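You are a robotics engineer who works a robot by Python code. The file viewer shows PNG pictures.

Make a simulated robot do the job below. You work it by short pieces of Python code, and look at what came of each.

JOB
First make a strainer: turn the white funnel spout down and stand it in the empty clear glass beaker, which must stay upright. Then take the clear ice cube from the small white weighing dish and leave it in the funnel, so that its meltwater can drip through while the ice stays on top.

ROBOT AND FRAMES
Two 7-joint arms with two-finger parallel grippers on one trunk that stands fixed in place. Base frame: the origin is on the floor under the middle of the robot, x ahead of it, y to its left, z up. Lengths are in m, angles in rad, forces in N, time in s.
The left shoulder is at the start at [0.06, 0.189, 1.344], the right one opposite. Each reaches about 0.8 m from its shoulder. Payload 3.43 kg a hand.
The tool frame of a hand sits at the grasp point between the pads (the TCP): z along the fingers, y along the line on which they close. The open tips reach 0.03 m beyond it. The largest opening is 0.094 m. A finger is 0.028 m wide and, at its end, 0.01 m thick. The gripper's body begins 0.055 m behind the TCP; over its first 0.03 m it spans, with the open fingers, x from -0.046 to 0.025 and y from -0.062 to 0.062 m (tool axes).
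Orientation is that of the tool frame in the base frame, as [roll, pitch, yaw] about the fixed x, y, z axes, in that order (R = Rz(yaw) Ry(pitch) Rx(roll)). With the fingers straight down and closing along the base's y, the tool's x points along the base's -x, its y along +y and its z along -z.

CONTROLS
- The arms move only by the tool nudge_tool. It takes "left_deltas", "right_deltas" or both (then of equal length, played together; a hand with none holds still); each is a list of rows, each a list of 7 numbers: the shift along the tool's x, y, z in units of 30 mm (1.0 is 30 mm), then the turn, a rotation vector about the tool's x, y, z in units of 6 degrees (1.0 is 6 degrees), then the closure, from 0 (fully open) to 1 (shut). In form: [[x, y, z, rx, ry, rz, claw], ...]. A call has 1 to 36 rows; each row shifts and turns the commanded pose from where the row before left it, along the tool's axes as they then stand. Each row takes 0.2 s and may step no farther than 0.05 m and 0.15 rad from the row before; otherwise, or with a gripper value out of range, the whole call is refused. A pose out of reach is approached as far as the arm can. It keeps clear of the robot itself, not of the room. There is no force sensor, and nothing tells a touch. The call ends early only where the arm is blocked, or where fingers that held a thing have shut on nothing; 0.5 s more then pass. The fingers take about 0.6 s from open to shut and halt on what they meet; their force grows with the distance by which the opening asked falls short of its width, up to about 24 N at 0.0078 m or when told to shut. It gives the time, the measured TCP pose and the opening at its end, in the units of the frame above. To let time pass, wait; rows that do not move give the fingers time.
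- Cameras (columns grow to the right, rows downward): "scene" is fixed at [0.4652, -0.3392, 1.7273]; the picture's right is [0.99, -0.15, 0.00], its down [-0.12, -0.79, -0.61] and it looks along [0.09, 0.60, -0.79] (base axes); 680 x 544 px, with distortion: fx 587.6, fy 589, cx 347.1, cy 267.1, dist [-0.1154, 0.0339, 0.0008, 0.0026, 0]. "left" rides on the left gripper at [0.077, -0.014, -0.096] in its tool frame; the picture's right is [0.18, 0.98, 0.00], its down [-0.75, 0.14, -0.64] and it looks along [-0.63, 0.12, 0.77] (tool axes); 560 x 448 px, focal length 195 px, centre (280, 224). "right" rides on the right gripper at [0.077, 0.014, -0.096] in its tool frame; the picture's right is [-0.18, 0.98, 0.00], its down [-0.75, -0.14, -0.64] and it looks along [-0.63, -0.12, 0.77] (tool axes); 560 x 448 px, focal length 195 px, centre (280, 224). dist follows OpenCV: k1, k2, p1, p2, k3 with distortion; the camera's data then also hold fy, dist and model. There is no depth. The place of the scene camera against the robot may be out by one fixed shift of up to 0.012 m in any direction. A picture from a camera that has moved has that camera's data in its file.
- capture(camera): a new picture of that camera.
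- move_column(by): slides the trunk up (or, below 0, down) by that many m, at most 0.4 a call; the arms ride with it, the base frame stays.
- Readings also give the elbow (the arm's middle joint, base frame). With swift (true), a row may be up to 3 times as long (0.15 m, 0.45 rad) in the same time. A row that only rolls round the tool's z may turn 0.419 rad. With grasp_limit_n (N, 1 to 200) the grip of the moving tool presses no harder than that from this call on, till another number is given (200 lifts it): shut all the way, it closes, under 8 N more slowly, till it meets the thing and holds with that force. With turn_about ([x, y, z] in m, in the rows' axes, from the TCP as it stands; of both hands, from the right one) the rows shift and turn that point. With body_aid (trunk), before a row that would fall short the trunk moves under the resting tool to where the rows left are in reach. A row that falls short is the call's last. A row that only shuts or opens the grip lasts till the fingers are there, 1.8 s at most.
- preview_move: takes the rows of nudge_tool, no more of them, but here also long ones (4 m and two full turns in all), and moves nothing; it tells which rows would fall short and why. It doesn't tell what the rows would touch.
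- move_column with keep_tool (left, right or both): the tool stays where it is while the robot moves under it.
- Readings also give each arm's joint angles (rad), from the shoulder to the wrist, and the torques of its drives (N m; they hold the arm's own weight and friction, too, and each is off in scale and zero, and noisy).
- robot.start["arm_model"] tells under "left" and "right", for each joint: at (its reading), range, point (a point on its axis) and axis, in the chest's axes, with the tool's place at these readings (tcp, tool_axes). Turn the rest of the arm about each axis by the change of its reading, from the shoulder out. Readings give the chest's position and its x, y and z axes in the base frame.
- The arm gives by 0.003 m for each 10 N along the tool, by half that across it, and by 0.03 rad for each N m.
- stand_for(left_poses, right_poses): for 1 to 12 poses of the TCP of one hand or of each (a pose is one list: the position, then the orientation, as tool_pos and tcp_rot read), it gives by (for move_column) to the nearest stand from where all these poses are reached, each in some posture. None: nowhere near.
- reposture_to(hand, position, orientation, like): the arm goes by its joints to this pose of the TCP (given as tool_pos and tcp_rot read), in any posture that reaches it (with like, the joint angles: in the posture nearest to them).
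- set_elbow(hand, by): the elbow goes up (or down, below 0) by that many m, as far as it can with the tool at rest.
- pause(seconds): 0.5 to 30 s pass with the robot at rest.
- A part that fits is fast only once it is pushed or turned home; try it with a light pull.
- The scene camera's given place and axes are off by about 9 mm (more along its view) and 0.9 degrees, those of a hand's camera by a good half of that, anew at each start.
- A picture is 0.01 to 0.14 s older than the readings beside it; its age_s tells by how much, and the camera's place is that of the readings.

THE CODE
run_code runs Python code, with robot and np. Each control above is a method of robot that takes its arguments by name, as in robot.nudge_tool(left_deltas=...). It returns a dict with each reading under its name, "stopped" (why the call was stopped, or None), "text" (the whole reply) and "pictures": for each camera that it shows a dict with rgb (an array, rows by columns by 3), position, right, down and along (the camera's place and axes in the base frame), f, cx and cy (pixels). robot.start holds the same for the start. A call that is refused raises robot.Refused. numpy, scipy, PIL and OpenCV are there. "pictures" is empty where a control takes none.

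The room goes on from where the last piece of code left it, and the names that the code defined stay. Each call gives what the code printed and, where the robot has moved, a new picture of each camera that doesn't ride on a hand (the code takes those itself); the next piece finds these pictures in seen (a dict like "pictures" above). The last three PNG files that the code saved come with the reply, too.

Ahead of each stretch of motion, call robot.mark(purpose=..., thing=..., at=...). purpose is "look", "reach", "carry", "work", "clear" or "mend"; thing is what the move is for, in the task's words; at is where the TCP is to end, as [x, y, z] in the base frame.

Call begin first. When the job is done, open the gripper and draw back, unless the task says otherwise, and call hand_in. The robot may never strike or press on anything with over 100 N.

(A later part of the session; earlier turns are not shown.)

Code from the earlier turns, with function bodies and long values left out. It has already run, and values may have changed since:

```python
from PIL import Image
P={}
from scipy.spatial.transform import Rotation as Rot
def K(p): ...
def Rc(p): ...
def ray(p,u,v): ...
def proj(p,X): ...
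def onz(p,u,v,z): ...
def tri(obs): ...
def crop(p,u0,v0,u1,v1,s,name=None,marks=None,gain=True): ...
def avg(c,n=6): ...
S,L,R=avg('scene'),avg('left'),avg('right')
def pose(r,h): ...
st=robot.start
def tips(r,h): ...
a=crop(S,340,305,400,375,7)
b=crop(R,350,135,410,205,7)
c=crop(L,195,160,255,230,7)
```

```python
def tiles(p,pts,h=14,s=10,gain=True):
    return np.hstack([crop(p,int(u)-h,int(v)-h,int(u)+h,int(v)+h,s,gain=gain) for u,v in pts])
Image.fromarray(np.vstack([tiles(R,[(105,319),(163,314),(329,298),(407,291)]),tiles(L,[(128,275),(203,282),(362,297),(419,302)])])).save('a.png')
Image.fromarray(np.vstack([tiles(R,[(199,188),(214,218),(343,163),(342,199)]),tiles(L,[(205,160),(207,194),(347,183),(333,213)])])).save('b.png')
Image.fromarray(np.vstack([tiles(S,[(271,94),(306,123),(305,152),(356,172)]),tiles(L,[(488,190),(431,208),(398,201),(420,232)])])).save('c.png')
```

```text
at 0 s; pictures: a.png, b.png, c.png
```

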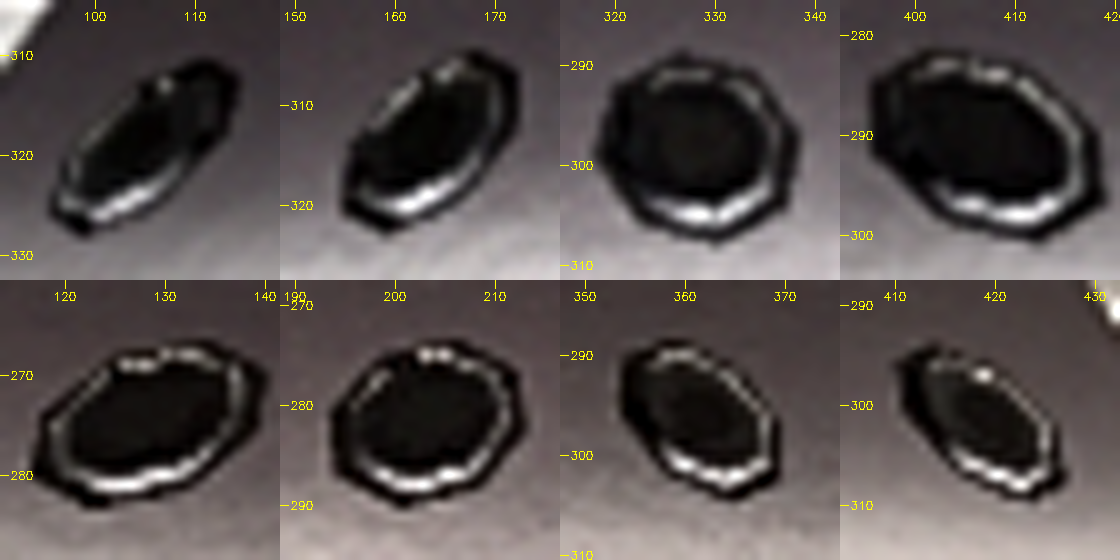

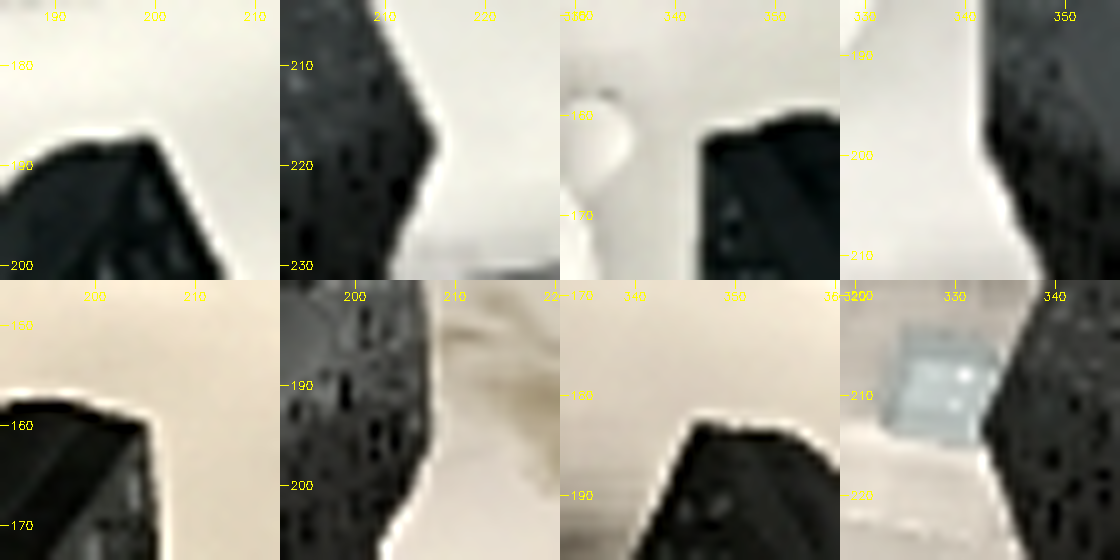

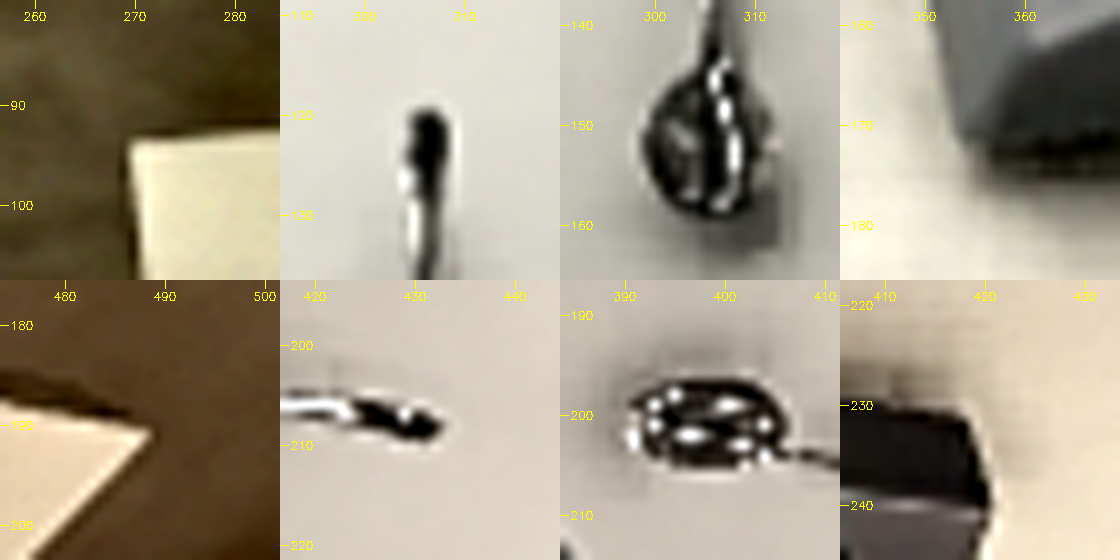

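```python
from scipy.optimize import least_squares
V={'S':('scene',S),'L':('left',L),'R':('right',R)}
OBS={
'tip':[('S',401.4,404.5),('R',315.5,208.3)],
'z1':[('S',489.5,355.7),('R',345.7,238.5)],
'z2':[('S',507.2,413),('R',312,242.5)],
'stir':[('S',488.2,382.3),('R',332.8,231.8)],
'heat':[('S',505.5,440),('R',301,236)],
'logo':[('S',518,377.5),('R',329.7,250.7)],
'max':[('S',478.2,349),('L',197.3,244.5)],
'T_s1':[('S',353.5,354.5),('R',371.5,153.5),('L',213.5,181.3)],
'T_s2':[('S',360,335),('R',385.7,157.7),('L',228.5,189)],
'T_s3':[('S',372.5,318.8),('R',396.3,165.5),('L',239.2,198.7)],
'T_s4':[('S',381,317.7),('R',395,170.7),('L',239,203.3)],
'T_s5':[('S',387.5,339.7),('R',377.5,175.7),('L',222.5,202.3)],
'T_corner':[('S',269.5,94),('L',488.8,190.7)],
'spoonend':[('S',306.3,119.5),('L',432.5,208.3)],
'bowl':[('S',305,151.7),('L',398.2,200.8)],
'd1':[('S',321.5,192.5),('R',555,119.5)],
'd2':[('S',364.8,220.7),('R',492,162),('L',310.3,219.5)],
'd3':[('S',322.5,221.7),('R',516.5,123),('L',321,196)],
'ice':[('S',342.8,209),('R',518.8,141.3)],
}
MOUNT={}
for h,p in (('left',L),('right',R)):
    t,Rm=pose(st,h); M=Rc(p)@Rm
    MOUNT[h]=dict(position=np.array([.077,-.014 if h=='left' else .014,-.096]),right=M[0],down=M[1],along=M[2],f=p['f'],cx=p['cx'],cy=p['cy'])
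TIP={'right':[(199.6,187.2),(215.3,218),(342.6,162),(342,199.2)],'left':[(205,159.8),(207.7,196),(346.2,182.6),(332.7,213.5)]}
SCR={'right':[(105,319.2),(163.6,313.7),(328.5,298.2),(407.2,291)],'left':[(128.4,274.8),(203.3,281.8),(361.5,296.4),(418.7,301.7)]}
def corr(p,d):
    q=dict(p);M=Rc(p);q['position']=np.array(p['position'])+M.T@d[:3]
    M2=Rot.from_rotvec(d[3:]).as_matrix().T@M;q['right'],q['down'],q['along']=M2;return q
KNOWN=[]  # (view, reading, hand, tool point fn, u, v, sigma)
KNOWN.append(('S',st,'right',lambda g:np.array([0,-.047-.008,g[1]-.002]),249.5,441,2.5))
def BA(verbose=True):
    names=list(OBS);hv=[v for v in V if V[v][0]!='scene']
    X0=[tri([(V[v][1],u,w) for v,u,w in OBS[n]])[0] for n in names]
    x0=np.r_[np.zeros(18),0.9,[.014,.025,.047,.025,-.06,.02,.04],np.zeros(6*len(hv)),np.ravel(X0)]
    def un(x):
        D=dict(scene=x[:6],left=x[6:12],right=x[12:18]);zt=x[18];g=x[19:26]
        E=x[26:26+6*len(hv)].reshape(-1,6);X=x[26+6*len(hv):].reshape(-1,3)
        C={v:corr(V[v][1],D[V[v][0]]+(E[hv.index(v)] if v in hv else 0)) for v in V}
        return D,zt,g,E,X,C
    def f(x,show=False):
        D,zt,g,E,X,C=un(x);r=[]
        r+=list(D['scene']/[.009,.009,.012,.011,.011,.011])
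        for h in('left','right'):
            r+=list(D[h]/[.003,.003,.004,.006,.006,.006])
            m=corr(MOUNT[h],D[h])
            e=(proj(m,[[g[0],-g[2],g[1]],[-g[0],-g[2],g[1]],[g[0],g[2],g[1]],[-g[0],g[2],g[1]]])-TIP[h]).ravel();r+=list(e/.7)
            e2=(proj(m,[[g[3],y,g[4]] for y in(-g[6],-g[5],g[5],g[6])])-SCR[h]).ravel();r+=list(e2/.5)
            if show: print(h,e.round(1),e2.round(1))
        r+=[(g[0]-.014)/.001,(g[1]-.028)/.006,(g[2]-.047)/.002]
        r+=list((E/[.001,.001,.001,.001,.001,.001]).ravel())
        for n,Xi in zip(names,X):
            es=[proj(C[v],Xi)[0]-[u,w] for v,u,w in OBS[n]];r+=list(np.ravel(es)/.6)
            if n.startswith('T_'): r.append((Xi[2]-zt)/.0003)
            if show: print(n,Xi.round(4),np.round(np.ravel(es),1))
        for v,rd,h,fn,u,w,s in KNOWN:
            t,Rm=pose(rd,h);e=proj(C[v],t+Rm@fn(g))[0]-[u,w];r+=list(e/s)
            if show: print('known',e.round(1))
        return np.array(r)
    s=least_squares(f,x0,x_scale=.01,loss='soft_l1',f_scale=2)
    D,zt,g,E,X,C=un(s.x)
    sd=np.sqrt(np.diag(np.linalg.inv(s.jac.T@s.jac)))
    if verbose: f(s.x,True)
    print({k:v.round(4) for k,v in D.items()},'zt',zt.round(4),sd[18].round(4),'g',g.round(4),'cost',s.cost)
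    return D,zt,g,dict(zip(names,X)),C
np.set_printoptions(suppress=True,linewidth=160)
D,zt,g,X,C=BA()
```

```text
left [ 0.3 -0.2  0.1 -0.1  0.1  0.3 -0.1  0.4] [-0.1  0.   0.1 -0.   0.2  0.  -0.2 -0. ]
right [-0.  -0.1  0.1  0.1  0.2  0.1 -0.  -0.4] [-0.   0.1  0.1  0.1 -0.1  0.1 -0.  -0.1]
tip [ 0.5709 -0.0515  1.0317] [-0.   0.1  0.2  0.1]
z1 [0.7186 0.0245 0.9846] [-0.   0.1  0.1  0.1]
z2 [ 0.7188 -0.0642  0.9834] [-0.   0.1  0.2  0.1]
stir [ 0.7141 -0.0039  0.9574] [-0.  0.  0.  0.]
heat [ 0.7143 -0.0919  0.957 ] [ 0. -0. -0. -0.]
logo [ 0.7445 -0.0207  0.997 ] [ 0. -0. -0. -0.]
max [0.7152 0.0535 0.9543] [ 0.  -0.  -0.  -0.1]
T_s1 [0.531  0.0954 0.9081] [-0.   0.3 -0.2  0.   0.6  0. ]
T_s2 [0.5469 0.1298 0.9081] [ 0.1 -0.   0.2 -0.2 -0.3  0.1]
T_s3 [0.5717 0.1576 0.9081] [-0.  -0.1  0.2 -0.1 -0.3  0.2]
T_s4 [0.5859 0.1576 0.9081] [-0.1  0.   0.3  0.2 -0.3 -0. ]
T_s5 [0.5897 0.1154 0.9081] [ 0.2 -0.3 -0.4 -0.4  0.1 -0.1]
T_corner [0.4355 0.7904 0.9081] [ 0.1 -0.  -0.  -0.1]
spoonend [0.5111 0.6847 0.9078] [-0.   0.1  0.1  0.1]
bowl [0.4983 0.5663 0.9203] [-0.  0.  0.  0.]
d1 [0.5192 0.4375 0.9268] [ 0.3  0.5  0.3 -0. ]
d2 [0.5893 0.3536 0.9309] [ 0.1 -0.4 -0.1 -0.3 -0.2 -0.1]
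d3 [0.511  0.3598 0.9329] [-0.6 -0.2 -0.3  0.7  0.3 -0.2]
ice [0.5536 0.3928 0.9251] [-0.1 -0.2 -0.1 -0. ]
known [ 1.  -0.2]
{'scene': array([-0.0013,  0.0066, -0.0117, -0.0041, -0.009 , -0.0063]), 'left': array([ 0.0025,  0.0046,  0.0022, -0.0015,  0.0007,  0.01  ]), 'right': array([ 0.0059,  0.0011,  0.0054, -0.0038,  0.0003, -0.0002])} zt 0.9081 0.0042 g [ 0.0142  0.0293  0.0494  0.0248 -0.0674  0.0225  0.0409] cost 13.711440712048002
at 0 s; pictures: none, as the robot has not moved
```

```python
def circ(pts):
    pts=np.array(pts)[:,:2];A=np.c_[2*pts,np.ones(len(pts))];s=np.linalg.lstsq(A,(pts**2).sum(1),rcond=None)[0];c=s[:2];r=np.sqrt(s[2]+c@c)
    return c.round(4),round(r,4),(np.linalg.norm(pts-c,axis=1)-r).round(4)
def px(u0,v0,s,l): return [(u0+x/s-.5,v0+y/s-.5) for x,y in l]
rimS=px(340,380,9,[(146,520),(165,640),(260,780),(400,857),(520,877),(650,853),(770,770),(835,660),(855,550),(165,400)])
rimR=px(270,140,10,[(420,188),(300,218),(200,305),(168,410),(200,520),(540,222),(610,300),(630,380),(590,490)])
brim=px(430,200,9,[(287,355),(320,435),(400,495),(500,516),(600,492),(645,440),(657,380),(625,300),(560,248),(305,295)])
bbot=px(430,200,9,[(222,660),(245,740),(310,793),(400,815),(480,795)])
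def measure():
    print('rim S',circ([onz(C['S'],u,v,zt+.001) for u,v in rimS]))
    print('rim R',circ([onz(C['R'],u,v,zt+.001) for u,v in rimR]))
    print('neck',tri([(C['S'],398.6,420.5),(C['R'],312,194.5)]))
    print('neck d',np.linalg.norm(onz(C['S'],392.3,421,.98)-onz(C['S'],404.8,420,.98)),'tip d',np.linalg.norm(onz(C['S'],396.7,405,1.03)-onz(C['S'],406.3,404.5,1.03)))
    print('tab',[onz(C['S'],u,v,zt+.002).round(4) for u,v in px(340,380,9,[(165,230),(225,182),(205,320),(290,245)])])
    for z in (.99,1.0,1.01,1.02): print(z,circ([onz(C['S'],u,v,z) for u,v in brim]))
    print('bottom',circ([onz(C['S'],u,v,zt+.002) for u,v in bbot]))
    print('bottom L',circ([onz(C['L'],u,v,zt+.002) for u,v in px(220,175,8,[(220,605),(235,575),(300,549),(360,570),(380,610)])]))
measure()
print('jar',onz(C['S'],545,212,1.0),'bal',onz(C['S'],356,172,zt),onz(C['S'],512,160,zt))
print(robot.preview_move(right_deltas=[[0,0,1,0,0,0,0]]))
```

```text
rim S (array([ 0.571 , -0.0487]), np.float64(0.0575), array([-0.0004,  0.    ,  0.0002, -0.0003, -0.    ,  0.0003,  0.0002, -0.0002, -0.0001,  0.0004]))
rim R (array([ 0.5732, -0.0513]), np.float64(0.0574), array([-0.    , -0.0002,  0.0003, -0.0001,  0.0001, -0.0001, -0.0001,  0.0007, -0.0005]))
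neck (array([ 0.570624  , -0.05188265,  0.97936572]), [0.0007, 0.0007])
neck d 0.01701920013395958 tip d 0.012362361910449565
tab [array([0.525 , 0.009 , 0.9101]), array([0.5363, 0.0162, 0.9101]), array([ 0.5292, -0.0077,  0.9101]), array([0.5452, 0.0035, 0.9101])]
0.99 (array([0.7648, 0.2318]), np.float64(0.0344), array([-0.0001, -0.    ,  0.0003,  0.0003,  0.0004, -0.0007, -0.0008,  0.0002,  0.0009, -0.0006]))
1.0 (array([0.7607, 0.224 ]), np.float64(0.0339), array([-0.0001, -0.    ,  0.0003,  0.0003,  0.0004, -0.0007, -0.0008,  0.0002,  0.0009, -0.0006]))
1.01 (array([0.7567, 0.2161]), np.float64(0.0335), array([-0.0001, -0.    ,  0.0003,  0.0003,  0.0004, -0.0007, -0.0008,  0.0002,  0.0009, -0.0006]))
1.02 (array([0.7526, 0.2083]), np.float64(0.033), array([-0.0001, -0.    ,  0.0003,  0.0003,  0.0004, -0.0007, -0.0008,  0.0002,  0.0009, -0.0005]))
bottom (array([0.7572, 0.2195]), np.float64(0.0307), array([-0.    ,  0.    , -0.0001,  0.0001, -0.    ]))
bottom L (array([0.7594, 0.2255]), np.float64(0.0324), array([ 0.0008, -0.0012,  0.0006,  0.0001, -0.0003]))
jar [0.88550781 0.27008398 1.        ] bal [0.59519175 0.50476445 0.90808423] [0.92019722 0.49716512 0.90808423]
{'stopped': None, 'text': 'every row is in reach', 'every row is in reach': '', 'pictures': {}}
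at 0 s; pictures: scene
```

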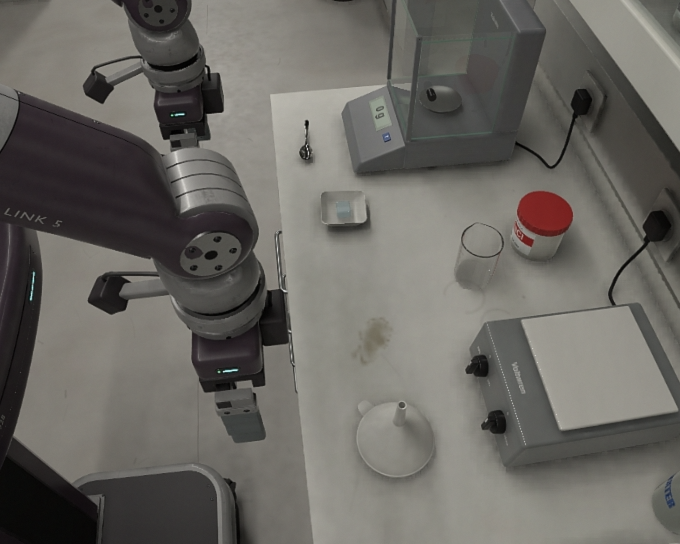

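```python
AM=st['arm_model']
def FK(h,q,chest=np.array([0,-.0005,1.3438]),CA=np.eye(3),allp=False):
    m=AM[h];Rm=np.eye(3);t=np.zeros(3);pts=[]
    for i in range(7):
        a=np.array(m['axis'][i]);p=np.array(m['point'][i]);pts.append(chest+CA@(Rm@p+t))
        Ri=Rot.from_rotvec(a/np.linalg.norm(a)*(q[i]-m['at'][i])).as_matrix()
        t=t+Rm@(p-Ri@p);Rm=Rm@Ri
    o=(chest+CA@(Rm@np.array(m['tcp'])+t),CA@Rm@np.array(m['tool_axes']).T)
    return (o,np.array(pts)) if allp else o
def IK(h,t,Rm,q0,cz=1.3438):
    rg=np.array(AM[h]['range']);q0=np.clip(q0,rg[:,0]+1e-3,rg[:,1]-1e-3)
    def f(q):
        a,b=FK(h,q,np.array([0.003,0,cz]));return np.r_[(a-t)*10,Rot.from_matrix(b@Rm.T).as_rotvec()*2,(q-q0)*.01]
    s=least_squares(f,q0,bounds=(rg[:,0],rg[:,1]));return s.x,np.linalg.norm(s.fun[:6])
d2r=np.pi/180
def RX(a):return Rot.from_rotvec([a*d2r,0,0]).as_matrix()
def RY(a):return Rot.from_rotvec([0,a*d2r,0]).as_matrix()
def RZ(a):return Rot.from_rotvec([0,0,a*d2r]).as_matrix()
DOWN=np.diag([-1.,1,-1])
def ang(A,B): return np.linalg.norm(Rot.from_matrix(A@B.T).as_rotvec())/d2r
def slerp(A,B,s): return Rot.from_rotvec(Rot.from_matrix(B@A.T).as_rotvec()*s).as_matrix()@A
def chain(h,poses,q,cz=1.3438):
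    t0,R0=FK(h,q,np.array([0.003,0,cz]))
    for t,Rm in poses:
        em=0;dq=0
        for s in np.linspace(0,1,11)[1:]:
            q2,e=IK(h,t0+(t-t0)*s,slerp(R0,Rm,s),q,cz);em=max(e,em);dq=max(dq,abs(q2-q).max());q=q2
        print(h,np.round(t,3),round(ang(R0,Rm)),q.round(2),round(em,3),round(dq,2));t0,R0=t,Rm
    return q
F0=np.array([.571,-.051,zt])
Rg=RY(-42)@DOWN; tg=F0+[0,0,.099]-Rg[:,2]*.012
for turn in (90,):
    Rh=RX(turn)@Rg; th=np.array([.58,0.0,1.15])
    chain('right',[(tg,Rg),(th,Rh)],np.array(st['right_joint angles']))
    mouth=th+RX(turn)@(F0-tg)
    for sg in (1,-1):
        Rf=RY(-33)@RZ(90*sg)@DOWN   # sg=1: tool x=-y
        off=np.array([-.0565,0,0])-Rf[:,2]*.005
        Q=RX(turn-180)
        print('sg',sg,Rf[:,0].round(2))
        chain('left',[(mouth+Q@off,Q@Rf),(np.array([.758,.219,1.15])+off,Rf),(np.array([.758,.219,1.04])+off,Rf),(np.array([.554,.393,.945]),RZ(-5)@DOWN),(np.array([.745,.219,1.04]),RY(-33)@DOWN)],np.array(st['left_joint angles']))
```

```text
right [ 0.563 -0.051  1.016] 42 [-0.36  0.57  1.66  0.22 -1.6   0.24  1.87] 0.0 0.34
right [0.58 0.   1.15] 90 [-0.1   0.66  1.33  0.67 -0.8  -1.22  1.91] 0.002 1.79
sg 1 [-0. -1. -0.]
left [0.529 0.112 1.15 ] 141 [0.14 0.18 1.66 0.7  1.9  0.96 0.58] 0.808 1.87
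left [0.699 0.219 1.154] 90 [0.06 0.79 0.74 0.54 0.07 0.49 1.46] 0.545 0.34
left [0.699 0.219 1.044] 0 [0.06 1.09 0.69 0.42 0.09 0.36 1.44] 0.0 0.04
left [0.554 0.393 0.945] 99 [ 0.39  1.42  0.52  0.24 -0.    0.96 -0.48] 0.0 0.35
left [0.745 0.219 1.04 ] 33 [ 0.05  1.59  0.18  0.16  0.05  0.63 -0.08] 0.0 0.17
sg -1 [-0.  1. -0.]
left [0.529 0.112 1.15 ] 103 [ 0.14  0.18  1.66  0.7   1.9   0.96 -2.56] 0.777 0.49
left [0.699 0.219 1.154] 90 [ 0.06  0.79  0.74  0.54  0.07  0.49 -1.68] 0.545 0.34
left [0.699 0.219 1.044] 0 [ 0.06  1.09  0.69  0.43  0.09  0.36 -1.7 ] 0.0 0.04
left [0.554 0.393 0.945] 90 [ 0.39  1.42  0.45  0.37 -0.    0.91 -0.48] 0.0 0.21
left [0.745 0.219 1.04 ] 33 [ 0.05  1.57  0.17  0.22  0.05  0.6  -0.09] 0.0 0.15
at 0 s; pictures: none, as the robot has not moved
```

```python
from scipy.ndimage import gaussian_filter1d
CMD={h:pose(st,h)+(0.,) for h in('left','right')}
def claw(w): return float(np.clip(1-w/.094,0,1))
def dense(wps,smooth=.02):
    # wps: (t,R,claw); evenly sampled, corners rounded
    T=[];Q=[];G=[]
    for (a,A,ca),(b,B,cb) in zip(wps[:-1],wps[1:]):
        n=max(2,int(max(np.linalg.norm(b-a),ang(A,B)*d2r*.28)/.001))
        for s in np.arange(n)/n: T.append(a+(b-a)*s);Q.append(slerp(A,B,s).ravel());G.append(ca+(cb-ca)*s)
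    T.append(wps[-1][0]);Q.append(wps[-1][1].ravel());G.append(wps[-1][2])
    Z=np.c_[T,Q,G]
    if len(wps)>2 and smooth>0:
        k=int(smooth*1000*4);Zp=np.pad(Z,((k,k),(0,0)),'reflect',reflect_type='odd');Z=gaussian_filter1d(Zp,smooth*1000,axis=0)[k:-k]
    return Z
def path(wps,v=.035,w=.125,n=None,smooth=.015):
    Z=dense(wps,smooth);Rs=Rot.from_matrix(Z[:,3:12].reshape(-1,3,3))
    c=np.r_[0,np.cumsum(np.maximum(np.linalg.norm(np.diff(Z[:,:3],axis=0),axis=1)/v,(Rs[1:]*Rs[:-1].inv()).magnitude()/w)+1e-9)]
    if n is None: n=max(2,int(np.ceil(c[-1]+2.1)))
    i=np.arange(n);sp=np.minimum(1,np.minimum((i+1)/2.5,(n-i)/3.3));s=np.cumsum(sp)/sp.sum()*c[-1]
    Y=np.array([np.interp(s,c,Z[:,j]) for j in range(13)]).T
    return [(y[:3],Rot.from_matrix(y[3:12].reshape(3,3)).as_matrix(),float(np.clip(y[12],0,1))) for y in Y]
def rows(p0,ps):
    out=[];t,Rm=p0[:2]
    for a,A,c in ps:
        out.append([float(x) for x in np.r_[Rm.T@(a-t)/.03,Rot.from_matrix(Rm.T@A).as_rotvec()/(6*d2r),c]]);t,Rm=a,A
    return out
def plan(h,wps,**k): return rows(CMD[h],path([CMD[h]]+wps,**k))
TH=58
Rg=RZ(15)@RY(-TH)@DOWN; tg=F0+[0,0,.099]-Rg[:,2]*.012
Vp=RY(25)
Rh=Vp@RZ(22)@RX(90)@RY(-TH)@DOWN; th=np.array([.59,-.03,1.13])
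Qf=Rh@Rg.T; mouth=th+Qf@(F0-tg); ax=Qf@[0,0,-1]; print('mouth',mouth,ax,'tab',Qf@[-.55,.83,0])
Q=Vp@RZ(22)@RX(-90); print(Q@[0,0,1],'pinch',Q@[-1,0,0])
Rf=RY(-33.5)@RZ(90)@DOWN; off=np.array([-.0565,0,0])-Rf[:,2]*.005
pr=[(tg,Rg),(tg+[0,0,.06],Rg),(th,Rh)]
pl=[(mouth+Q@off-(Q@Rf)[:,2]*.06,Q@Rf),(mouth+Q@off,Q@Rf),(np.array([.758,.219,1.16])+off,Rf),(np.array([.758,.219,1.04])+off,Rf)]
chain('right',pr,np.array(st['right_joint angles']));chain('left',pl,np.array(st['left_joint angles']))
print(robot.preview_move(right_deltas=rows(CMD['right'],[p+(0,) for p in pr]))['text'])
print(robot.preview_move(left_deltas=rows(CMD['left'],[p+(0,) for p in pl]))['text'])
```

```text
mouth [0.56278119 0.07149941 1.14269234] [-0.33950887  0.92718385  0.15831559] tab [ 0.13307232 -0.11854028  0.97961215]
[-0.33950887  0.92718385  0.15831559] pinch [-0.84031395 -0.37460659  0.39184483]
right [ 0.561 -0.054  1.013] 60 [-0.27  0.97  0.66  1.43  0.01 -0.93 -0.  ] 0.001 0.68
right [ 0.561 -0.054  1.073] 0 [-0.27  0.78  0.66  1.57  0.01 -0.88 -0.  ] 0.0 0.02
right [ 0.59 -0.03  1.13] 100 [ 0.02  1.05  0.29  1.48 -1.1  -1.16  2.23] 0.0 0.27
left [0.467 0.087 1.187] 162 [ 0.06 -0.29  1.66  1.38  2.28  0.93  0.58] 0.073 1.54
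left [0.512 0.053 1.167] 0 [-0.06 -0.05  1.63  1.13  2.39  0.86  0.57] 0.0 0.03
left [0.699 0.219 1.164] 90 [0.06 0.89 0.34 0.96 0.09 0.37 1.44] 0.0 0.33
left [0.699 0.219 1.044] 0 [0.06 1.17 0.36 0.81 0.15 0.22 1.38] 0.0 0.03
right hand would fall short: row 1, 2, 3 (row 1: joint 3 at its end (1 is at the shoulder); short by 0.113 m and 0.384 rad; another posture of the arm reaches the last pose; with body_aid the robot looks for a place from which the rows are in reach)
left hand would fall short: row 1 (row 1: joint 6 at its end (1 is at the shoulder); short by 0.064 m and 0.96 rad; another posture of the arm reaches the last pose; with body_aid the robot looks for a place from which the rows are in reach)
at 0 s; pictures: scene
```

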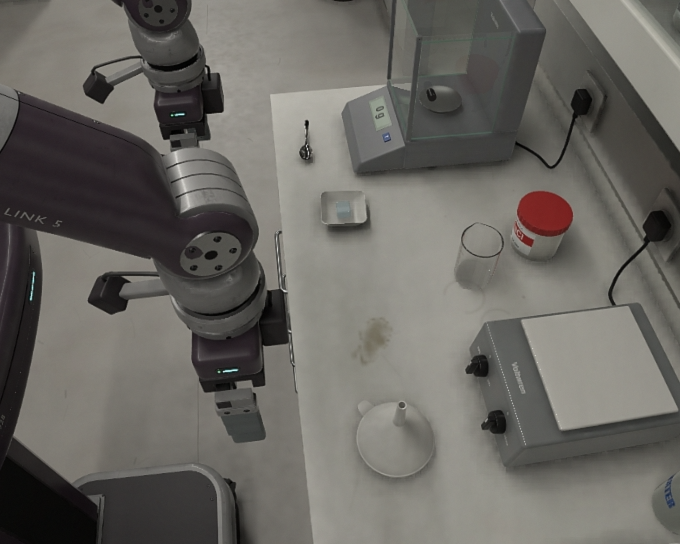

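```python
def prev(h,wps,p0=None,**k):
    r=plan(h,wps,**k);print(h,len(r),robot.preview_move(**{h+'_deltas':r})['text'])
pre=tg-Rg[:,2]*.07
prev('right',[(pre,Rg,0)])
prev('right',[(pre,Rg,0),(tg,Rg,0)])
def layout(th,pitch,yaw):
    Vp=RY(pitch);Rh=Vp@RZ(yaw)@RX(90)@RY(-TH)@DOWN;Qf=Rh@Rg.T;mouth=th+Qf@(F0-tg);Q=Vp@RZ(yaw)@RX(-90)
    return Rh,mouth,Q
for th,pitch,yaw in [([.63,-.02,1.13],35,25),([.64,0,1.13],40,30)]:
    th=np.array(th);Rh,mouth,Q=layout(th,pitch,yaw)
    pr=[(pre,Rg),(tg,Rg),(tg+[0,0,.06],Rg),(th,Rh)]
    pl=[(mouth+Q@off-(Q@Rf)[:,2]*.06,Q@Rf),(mouth+Q@off,Q@Rf),(np.array([.758,.219,1.16])+off,Rf),(np.array([.758,.219,1.04])+off,Rf)]
    chain('right',pr,np.array(st['right_joint angles']));chain('left',pl,np.array(st['left_joint angles']))
    prev('right',[p+(0,) for p in pr],n=36,smooth=0);prev('left',[p+(0,) for p in pl],n=36,smooth=0)
```

```text
right 11 right hand would fall short: row 7, 9, 10 (row 7: joint 2 at its end (1 is at the shoulder); short by 0.021 m and 0.105 rad; another posture of the arm reaches the last pose; with body_aid the robot looks for a place from which the rows are in reach)
right 13 right hand would fall short: row 7, 9, 10 (row 7: joint 2 at its end (1 is at the shoulder); short by 0.021 m and 0.105 rad; another posture of the arm reaches the last pose; with body_aid the robot looks for a place from which the rows are in reach)
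right [ 0.504 -0.069  1.051] 60 [-0.27  0.72  0.83  1.64  0.01 -1.07  0.  ] 0.0 0.67
right [ 0.561 -0.054  1.013] 0 [-0.27  0.95  0.72  1.38  0.01 -0.92 -0.  ] 0.0 0.03
right [ 0.561 -0.054  1.073] 0 [-0.27  0.75  0.71  1.53  0.01 -0.86 -0.  ] 0.0 0.02
right [ 0.63 -0.02  1.13] 106 [ 0.01  1.19  0.13  1.29 -1.31 -1.05  2.64] 0.0 0.34
left [0.514 0.09  1.211] 166 [0.03 0.45 0.4  2.05 2.36 0.88 0.54] 0.0 0.33
left [0.556 0.059 1.182] 0 [-0.06  0.61  0.38  1.87  2.44  0.83  0.56] 0.0 0.02
left [0.699 0.219 1.164] 90 [ 0.06  1.11 -0.15  1.29  0.11  0.31  1.42] 0.0 0.32
left [0.699 0.219 1.044] 0 [ 0.06  1.36 -0.1   1.14  0.21  0.16  1.32] 0.0 0.03
right 36 right hand would fall short: row 8, 10, 11, 12 (row 8: joint 2 at its end (1 is at the shoulder); short by 0.019 m and 0.087 rad; another posture of the arm reaches the last pose; with body_aid the robot looks for a place from which the rows are in reach)
left 36 every row is in reach
right [ 0.504 -0.069  1.051] 60 [-0.27  0.72  0.83  1.64  0.01 -1.07  0.  ] 0.0 0.67
right [ 0.561 -0.054  1.013] 0 [-0.27  0.95  0.72  1.38  0.01 -0.92 -0.  ] 0.0 0.03
right [ 0.561 -0.054  1.073] 0 [-0.27  0.75  0.71  1.53  0.01 -0.86 -0.  ] 0.0 0.02
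right [0.64 0.   1.13] 111 [-0.02  1.31  0.03  1.17 -1.43 -1.09  2.88] 0.0 0.39
left [0.524 0.097 1.227] 169 [0.   0.38 0.37 2.02 2.34 0.67 0.68] 0.0 0.35
left [0.565 0.07  1.193] 0 [-0.07  0.55  0.37  1.84  2.42  0.64  0.67] 0.0 0.02
left [0.699 0.219 1.164] 90 [ 0.06  1.11 -0.15  1.29  0.11  0.31  1.42] 0.0 0.3
left [0.699 0.219 1.044] 0 [ 0.06  1.36 -0.1   1.14  0.21  0.16  1.32] 0.0 0.03
right 36 right hand would fall short: row 8, 9, 10, 11, 30, 31, 32, 33, 34, 35 (row 8: joint 2 at its end (1 is at the shoulder); short by 0.021 m and 0.105 rad; another posture of the arm reaches the last pose; with body_aid the robot looks for a place from which the rows are in reach)
left 36 every row is in reach
at 0 s; pictures: scene
```

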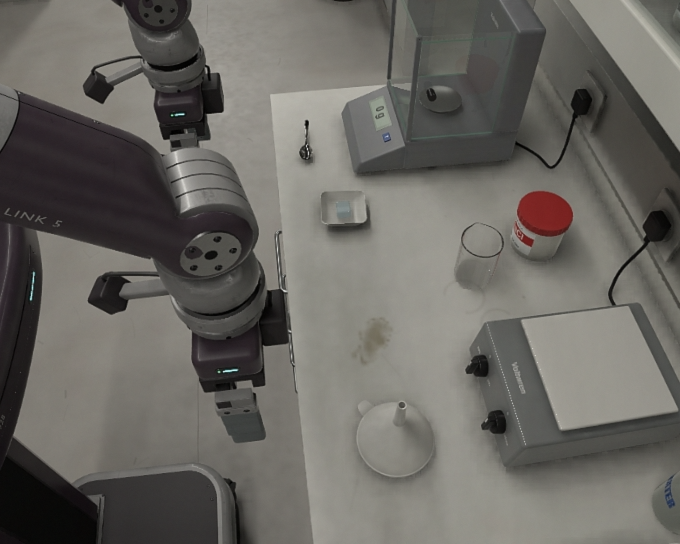

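```python
def wr(t,Rm): return t-Rm[:,2]*.205
def wpath(p0,p1,n=8,bulge=np.zeros(3)):
    # wrist centre on a straight line
    out=[]
    for s in np.linspace(0,1,n+1)[1:]:
        Rm=slerp(p0[1],p1[1],s);w=wr(*p0[:2])*(1-s)+wr(*p1[:2])*s+np.array(bulge)*4*s*(1-s)
        out.append((w+Rm[:,2]*.205,Rm,p0[2]+(p1[2]-p0[2])*s))
    return out
for pre in (tg-Rg[:,2]*.06,tg-Rg[:,2]*.04+[0,0,.03]):
    print(pre,wr(*CMD['right'][:2]),wr(pre,Rg))
    for b in (0,.03):
        prev('right',wpath(CMD['right'],(pre,Rg,0),bulge=[b,b*.27,0]))
    prev('right',[(pre,Rg,0)],n=24)
    Rm=RZ(14.6)@RY(-25)@DOWN
    prev('right',[(CMD['right'][0]*.55+pre*.45+[.02,.005,0],Rm,0),(pre,Rg,0)])
```

```text
[ 0.51202109 -0.06680335  1.04523842] [ 0.40231493 -0.09907814  1.46689904] [ 0.34409502 -0.11179901  1.15387186]
right 11 right hand would fall short: row 7, 8, 9, 10, 11 (row 7: joint 3 at its end (1 is at the shoulder); short by 0.019 m and 0.087 rad; another posture of the arm reaches the last pose; with body_aid the robot looks for a place from which the rows are in reach)
right 12 right hand would fall short: row 8, 9, 10, 11, 12 (row 8: joint 3 at its end (1 is at the shoulder); short by 0.013 m and 0.07 rad; another posture of the arm reaches the last pose; with body_aid the robot looks for a place from which the rows are in reach)
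right 24 right hand would fall short: row 15, 18, 19, 20, 21, 22 (row 15: joint 2, 3 at its end (1 is at the shoulder); short by 0.008 m and 0.035 rad; another posture of the arm reaches the last pose; with body_aid the robot looks for a place from which the rows are in reach)
right 11 every row is in reach
[ 0.52840412 -0.06241353  1.06464003] [ 0.40231493 -0.09907814  1.46689904] [ 0.36047805 -0.10740919  1.17327348]
right 11 right hand would fall short: row 7, 8, 9, 10, 11 (row 7: joint 3 at its end (1 is at the shoulder); short by 0.012 m and 0.052 rad; another posture of the arm reaches the last pose; with body_aid the robot looks for a place from which the rows are in reach)
right 12 right hand would fall short: row 8, 9, 10, 11, 12 (row 8: joint 3 at its end (1 is at the shoulder); short by 0.006 m and 0.035 rad; another posture of the arm reaches the last pose; with body_aid the robot looks for a place from which the rows are in reach)
right 24 right hand would fall short: row 16, 19, 20, 21, 23 (row 16: joint 2, 3 at its end (1 is at the shoulder); short by 0.009 m and 0.035 rad; another posture of the arm reaches the last pose; with body_aid the robot looks for a place from which the rows are in reach)
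right 11 every row is in reach
at 0 s; pictures: scene
```

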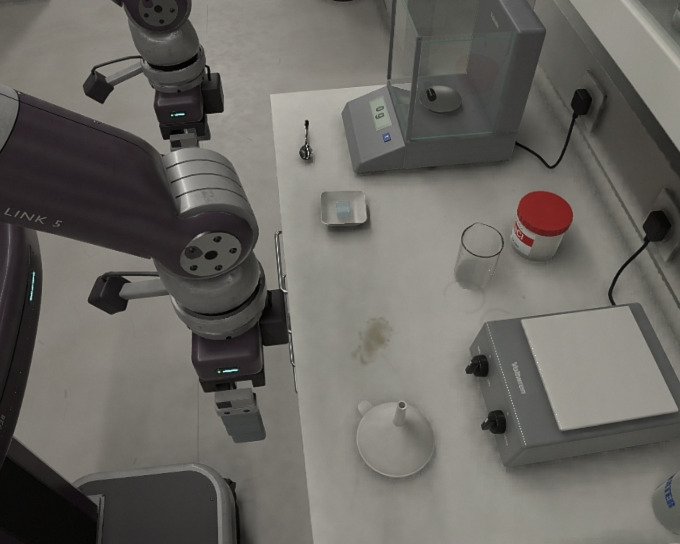

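```python
def inplane(t,tilt): return RZ(np.arctan2(t[1]+.1885,t[0]-.06)/d2r)@RY(-tilt)@DOWN
Rg=inplane(F0,TH); tg=F0+[0,0,.099]-Rg[:,2]*.012
pre=tg-Rg[:,2]*.055+[0,0,.015]
mid=CMD['right'][0]*.55+pre*.45+[.02,.005,0]
W1=[(mid,inplane(mid,22),0),(pre,Rg,0.2)]
for n in (11,12,13,14,20): prev('right',W1,n=n)
Rf=RY(-33.5)@RZ(-90)@DOWN
for th,pitch,yaw in [([.63,-.02,1.15],35,27)]:
    th=np.array(th);Rh,mouth,Q=layout(th,pitch,yaw)
    pr=[(tg,Rg),(tg+[0,0,.06],Rg),(th,Rh)]
    pl=[(mouth+Q@off-(Q@Rf)[:,2]*.06,Q@Rf),(mouth+Q@off,Q@Rf),(np.array([.758,.219,1.16])+off,Rf),(np.array([.758,.219,1.04])+off,Rf)]
    chain('right',[w[:2] for w in W1]+pr,np.array(st['right_joint angles']));chain('left',pl,np.array(st['left_joint angles']))
    r=plan('right',W1,n=12)+rows(W1[-1],path([W1[-1]]+[p+(0,) for p in pr],n=24,smooth=0))
    print(robot.preview_move(right_deltas=r)['text']);prev('left',[p+(0,) for p in pl],n=36,smooth=0)
```

```text
right 11 every row is in reach
right 12 every row is in reach
right 13 every row is in reach
right 14 every row is in reach
right 20 every row is in reach
right [ 0.473 -0.079  1.17 ] 26 [-0.26  0.38  0.38  1.9  -0.01  0.1   0.02] 0.0 0.07
right [ 0.516 -0.066  1.058] 36 [-0.27  0.78  0.7   1.7   0.   -1.05  0.  ] 0.0 0.13
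right [ 0.561 -0.054  1.013] 0 [-0.27  1.    0.62  1.46  0.   -0.94 -0.  ] 0.0 0.02
right [ 0.561 -0.054  1.073] 0 [-0.27  0.8   0.61  1.61  0.   -0.89 -0.  ] 0.0 0.02
right [ 0.63 -0.02  1.15] 107 [ 0.01  1.19  0.06  1.33 -1.35 -1.08  2.69] 0.0 0.35
left [0.511 0.085 1.234] 62 [-0.01 -0.29  1.43  1.36  2.08  0.59 -2.16] 0.0 0.28
left [0.553 0.055 1.204] 0 [-0.09 -0.05  1.43  1.11  2.18  0.54 -2.19] 0.0 0.03
left [0.699 0.219 1.164] 90 [ 0.06  0.88  0.36  0.94  0.09  0.37 -1.7 ] 0.0 0.23
left [0.699 0.219 1.044] 0 [ 0.06  1.17  0.38  0.79  0.14  0.23 -1.76] 0.0 0.04
every row is in reach
left 36 every row is in reach
at 0 s; pictures: scene
```

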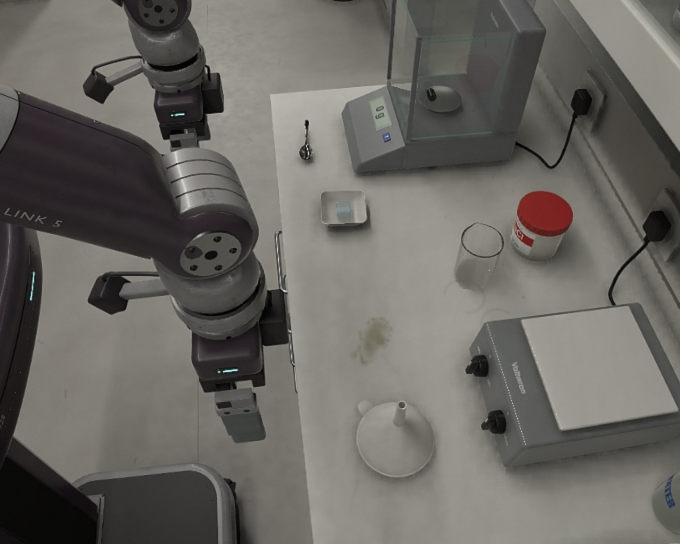

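```python
def go(Lw=None,Rw=None,extra={},**k):
    global last
    ps={h:path([CMD[h]]+w,**k) for h,w in(('left',Lw),('right',Rw)) if w}
    n=max(len(p) for p in ps.values());k['n']=n
    ps={h:path([CMD[h]]+w,**k) for h,w in(('left',Lw),('right',Rw)) if w}
    return run(ps,extra)
def run(ps,extra={}):
    global last
    last=robot.nudge_tool(**{h+'_deltas':rows(CMD[h],p) for h,p in ps.items()},**extra)
    print(last['text'])
    for h,p in ps.items():
        CMD[h]=p[-1];t,Rm=pose(last,h);print(h,'err',(t-p[-1][0]).round(4),round(ang(Rm,p[-1][1]),2))
    return last
def grip(h,c,**extra): return run({h:[CMD[h][:2]+(c,)]},extra)
def big(p,name,s=2): Image.fromarray(p['rgb']).resize((p['rgb'].shape[1]*s,p['rgb'].shape[0]*s),Image.LANCZOS).save(name)
robot.mark(purpose='reach',thing='white funnel',at=tg.tolist())
r1=go(Rw=W1,n=13)
R1=avg('right');S1=avg('scene');big(R1,'a.png')
```

```text
t: 3.5
left_tool_pos: [0.3494, 0.2233, 1.2492]
left_tcp_rot: [3.141, -0.002, -3.141]
left_width: 0.0942
left_joint angles: [0.115, 0.106, 0.173, 2.19, 0.0, 0.674, -0.115]
left_joint torques: [-0.04, -6.59, -6.83, -4.45, 0.13, -0.12, -0.04]
left_elbow: [0.1536, 0.198, 1.6448]
right_tool_pos: [0.5161, -0.0662, 1.0583]
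right_tcp_rot: [-3.13, 1.013, -2.877]
right_width: 0.0752
right_joint angles: [-0.269, 0.75, 0.735, 1.682, 0.014, -1.042, -0.007]
right_joint torques: [0.08, -10.94, -6.6, -1.08, 0.02, -0.76, 0.03]
right_elbow: [0.3187, -0.1194, 1.4392]
right joints allow a turn about the tool's z of: [2.967, -2.967]
trunk travel left (down, up): [-0.916, 0.074]
chest position: [0.0005, -0.0004, 1.3438]
chest axes: [[1.0, 0.0, -0.0015], [0.0, 1.0, -0.0004], [0.0015, 0.0004, 1.0]]
right err [-0.     -0.0004  0.0007] 0.58
at 3 s; pictures: scene, a.png
```

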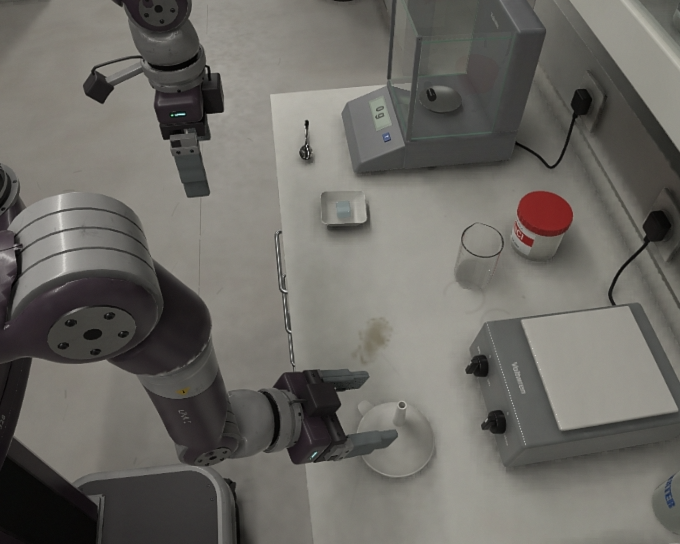

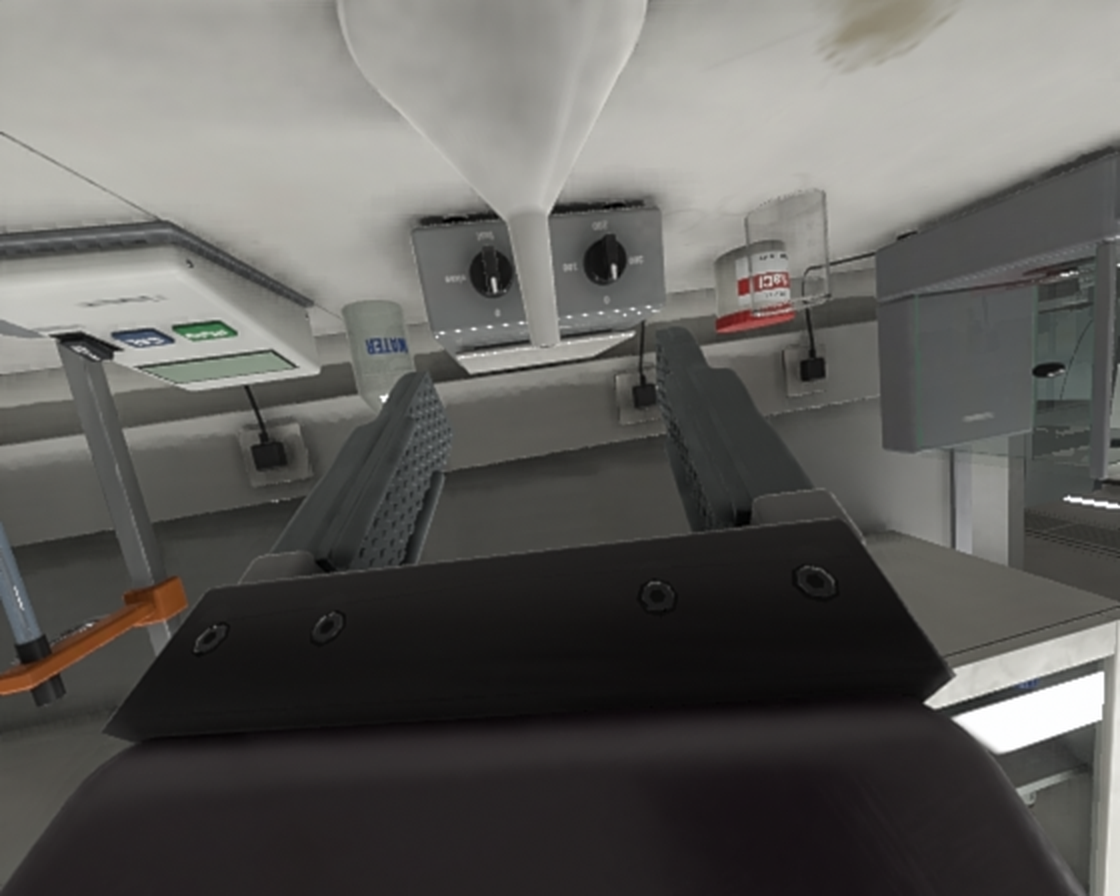

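```python
def ring(c,a,r,n=48):
    a=np.array(a,float)/np.linalg.norm(a);u=np.cross(a,[.3,.5,.81]);u/=np.linalg.norm(u);v=np.cross(a,u);p=np.linspace(0,2*np.pi,n,endpoint=False)
    return np.array(c)+r*(np.outer(np.cos(p),u)+np.outer(np.sin(p),v))
def funnel(m,a): # a: mouth -> spout
    a=np.array(a,float);return np.vstack([ring(m,a,.0575,90),ring(m+a*.036,a,.0325),ring(m+a*.0715,a,.0085,16),ring(m+a*.1235,a,.0062,12)])
c1=corr(R1,D['right'])
crop(R1,150,0,350,200,5,'a.png',proj(c1,funnel(F0,[0,0,1])))
crop(R1,200,90,430,190,6,'b.png',proj(c1,[X[k] for k in('z1','z2','stir','heat','max')]))
crop(S1,165,130,235,210,10,'c.png',proj(C['S'],tips(r1,'left')))
```

```text
at 3 s; pictures: a.png, b.png, c.png
```

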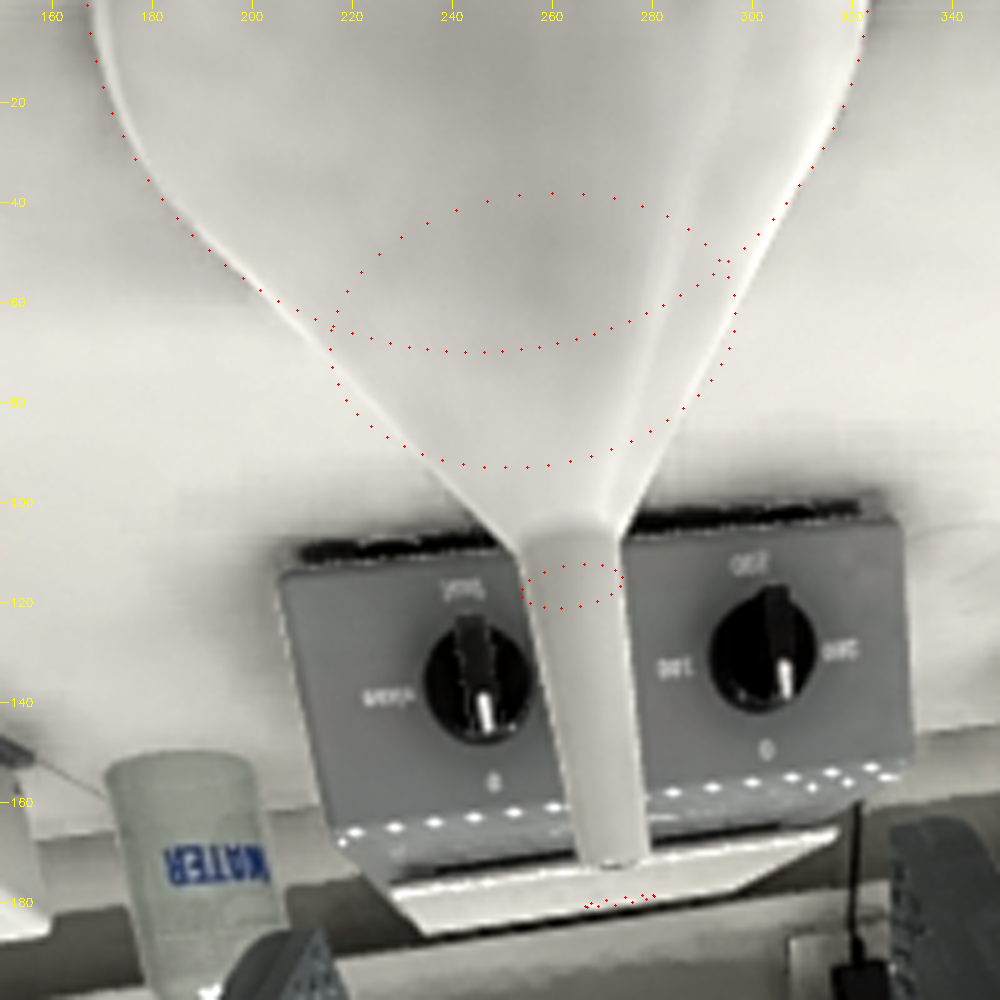

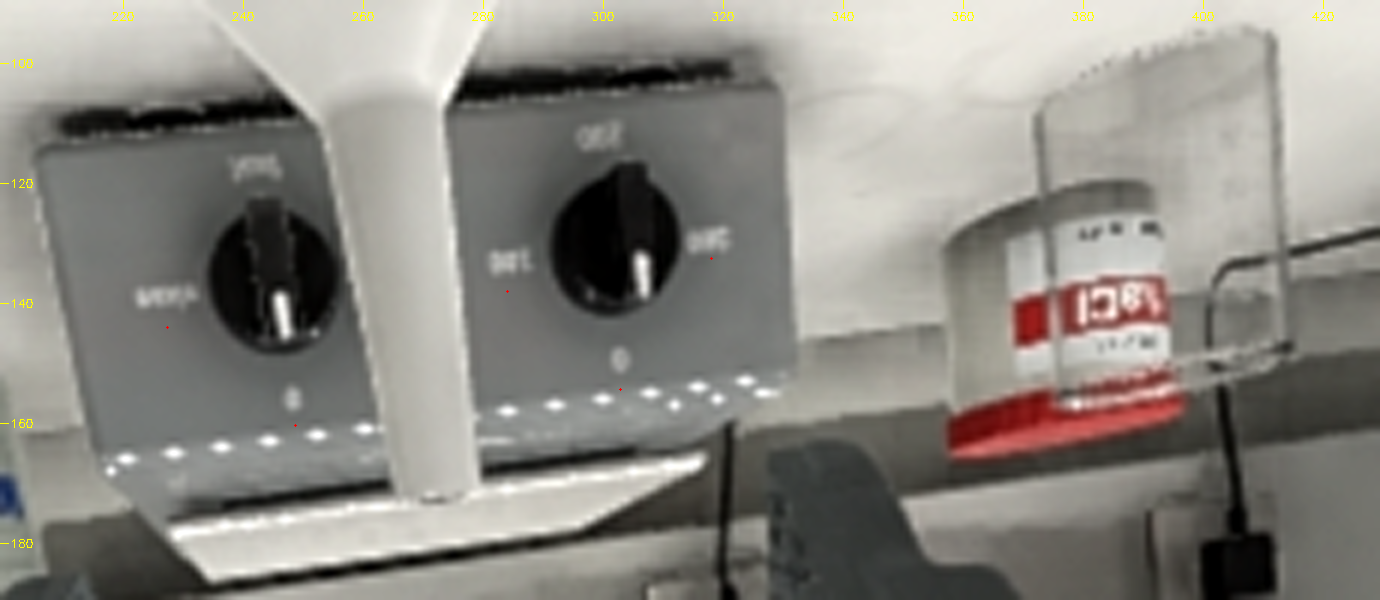

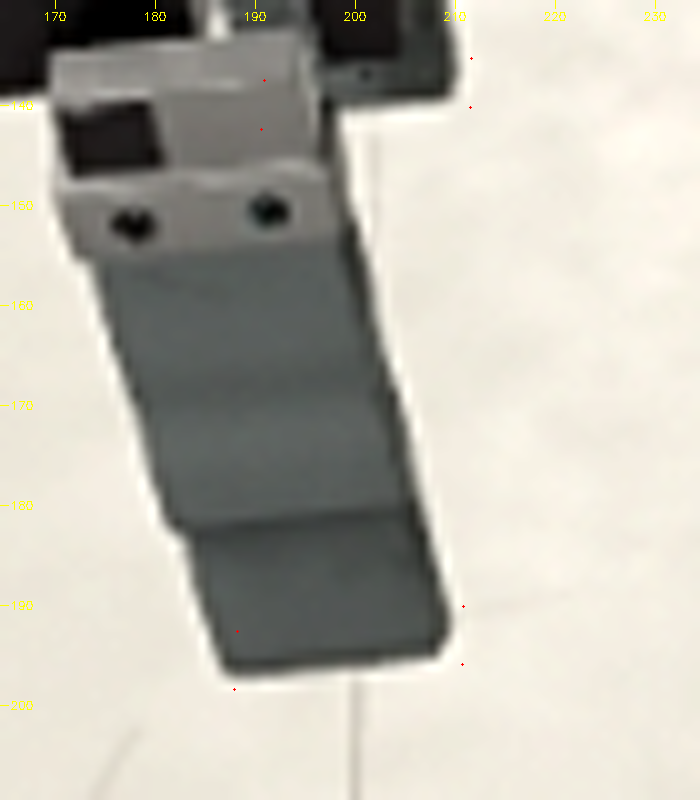

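```python
V['R1']=('right',R1)
for k,(u,v) in zip(('z1','z2','stir','heat','max','tip'),px(200,90,6,[(620,360),(293,399),(510,263),(164,296),(709,241),(435,496)])): OBS[k].append(('R1',u,v))
OBS['neck']=[('S',398.6,420.5),('R',312,194.5),('R1',263.4,108.6)]
KNOWN.append(('S',r1,'left',lambda g:np.array([0,-.055,g[1]-.002]),198.3,196,1.5))
KNOWN.append(('S',r1,'left',lambda g:np.array([-.014,g[2],g[1]]),210.3,139,1.))
D,zt,g,X,C=BA()
measure()
for z in (.995,1.0,1.005):
    c,r,_=circ([onz(C['S'],u,v,z) for u,v in brim]);print(z,c,r)
c,r,_=circ([onz(C['S'],u,v,.998) for u,v in brim])
bk=np.vstack([ring([*c,.998],[0,0,1],r),ring([*c,zt],[0,0,1],r-.001)])
crop(R1,350,80,430,170,10,'a.png',proj(C['R1'],bk));crop(S,430,200,540,310,8,'b.png',proj(C['S'],bk))
```

```text
left [ 0.3 -0.2 -0.  -0.1  0.   0.4 -0.1  0.4] [-0.1  0.   0.1 -0.   0.2  0.  -0.2 -0. ]
right [-0.1 -0.1  0.1  0.1  0.2  0.1 -0.  -0.4] [-0.   0.1  0.   0.  -0.1  0.1  0.  -0.1]
tip [ 0.5736 -0.0512  1.0254] [ 0.1  0.5  0.1 -0.1  0.3  0.1]
z1 [0.7233 0.0261 0.9766] [ 0.1  0.2  0.2 -0.2  0.1  0.1]
z2 [ 0.7232 -0.0639  0.9764] [-0.   0.1  0.2 -0.  -0.   0. ]
stir [ 0.7184 -0.0025  0.9497] [-0.  -0.2  0.2 -0.2 -0.3  0. ]
heat [ 0.7188 -0.0918  0.9489] [ 0.1 -0.   0.  -0.2 -0.   0.1]
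logo [ 0.749  -0.0201  0.9906] [ 0. -0. -0. -0.]
max [0.7185 0.0535 0.9495] [ 0.   0.1 -0.1  0.1  0.1 -0. ]
T_s1 [0.5325 0.0959 0.9034] [-0.   0.2 -0.3  0.1  0.7 -0. ]
T_s2 [0.5485 0.1305 0.9033] [ 0.1 -0.1  0.1 -0.1 -0.2 -0. ]
T_s3 [0.5735 0.1584 0.9033] [-0.1 -0.1  0.1  0.  -0.2  0.1]
T_s4 [0.5877 0.1585 0.9033] [-0.2 -0.   0.2  0.3 -0.3 -0. ]
T_s5 [0.5916 0.116  0.9033] [ 0.1 -0.3 -0.6 -0.3  0.1 -0.1]
T_corner [0.4365 0.7944 0.9033] [ 0.  -0.1 -0.1 -0.1]
spoonend [0.5127 0.6883 0.9028] [-0.   0.1  0.1  0.1]
bowl [0.4997 0.5688 0.9159] [-0.   0.   0.   0.1]
d1 [0.5208 0.4403 0.9217] [ 0.3  0.5  0.4 -0. ]
d2 [0.5912 0.3554 0.9263] [ 0.  -0.3 -0.2 -0.2 -0.2 -0.1]
d3 [0.5124 0.3613 0.9288] [-0.7 -0.1 -0.2  0.8  0.4 -0.2]
ice [0.5555 0.3955 0.9198] [-0.1 -0.2 -0.1 -0. ]
neck [ 0.5732 -0.0509  0.9733] [-0.1 -0.1  0.6  0.1 -0.3 -0. ]
known [-0.2 -0.9]
known [-0.1 -1.1]
known [0.3 0.5]
{'scene': array([ 0.0012,  0.0044, -0.0152, -0.0076, -0.01  , -0.0049]), 'left': array([ 0.0023,  0.0042,  0.0047, -0.0002,  0.0016,  0.0099]), 'right': array([ 0.0058,  0.0007,  0.0079, -0.0025, -0.0001, -0.0005])} zt 0.9033 0.0023 g [ 0.014   0.0297  0.0487  0.0242 -0.0656  0.0221  0.0404] cost 17.36919957449637
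rim S (array([ 0.5729, -0.0493]), np.float64(0.058), array([-0.0004,  0.    ,  0.0001, -0.0004, -0.    ,  0.0003,  0.0002, -0.0002, -0.0001,  0.0004]))
rim R (array([ 0.5748, -0.0511]), np.float64(0.0576), array([-0.    , -0.0003,  0.0003, -0.0001,  0.0001, -0.0001, -0.0001,  0.0007, -0.0005]))
neck (array([ 0.5729221 , -0.05171204,  0.97376067]), [0.0006, 0.0006])
neck d 0.017080105260226616 tip d 0.012410102689604642
tab [array([0.5265, 0.0088, 0.9053]), array([0.5378, 0.016 , 0.9053]), array([ 0.5307, -0.0081,  0.9053]), array([0.5469, 0.0032, 0.9053])]
0.99 (array([0.7666, 0.2297]), np.float64(0.0344), array([-0.0001, -0.    ,  0.0003,  0.0003,  0.0004, -0.0006, -0.0007,  0.0002,  0.0008, -0.0005]))
1.0 (array([0.7626, 0.2219]), np.float64(0.034), array([-0.0001, -0.    ,  0.0003,  0.0003,  0.0004, -0.0006, -0.0007,  0.0002,  0.0008, -0.0005]))
1.01 (array([0.7585, 0.2141]), np.float64(0.0335), array([-0.0001, -0.    ,  0.0003,  0.0003,  0.0004, -0.0006, -0.0007,  0.0002,  0.0008, -0.0005]))
1.02 (array([0.7545, 0.2063]), np.float64(0.033), array([-0.0001, -0.    ,  0.0003,  0.0003,  0.0004, -0.0006, -0.0007,  0.0002,  0.0008, -0.0005]))
bottom (array([0.7605, 0.2204]), np.float64(0.031), array([-0.    ,  0.0001, -0.0001,  0.0001, -0.    ]))
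bottom L (array([0.7619, 0.2265]), np.float64(0.0325), array([ 0.0008, -0.0012,  0.0006,  0.0001, -0.0002]))
0.995 [0.7646 0.2258] 0.0342
1.0 [0.7626 0.2219] 0.034
1.005 [0.7605 0.218 ] 0.0337
at 3 s; pictures: a.png, b.png
```

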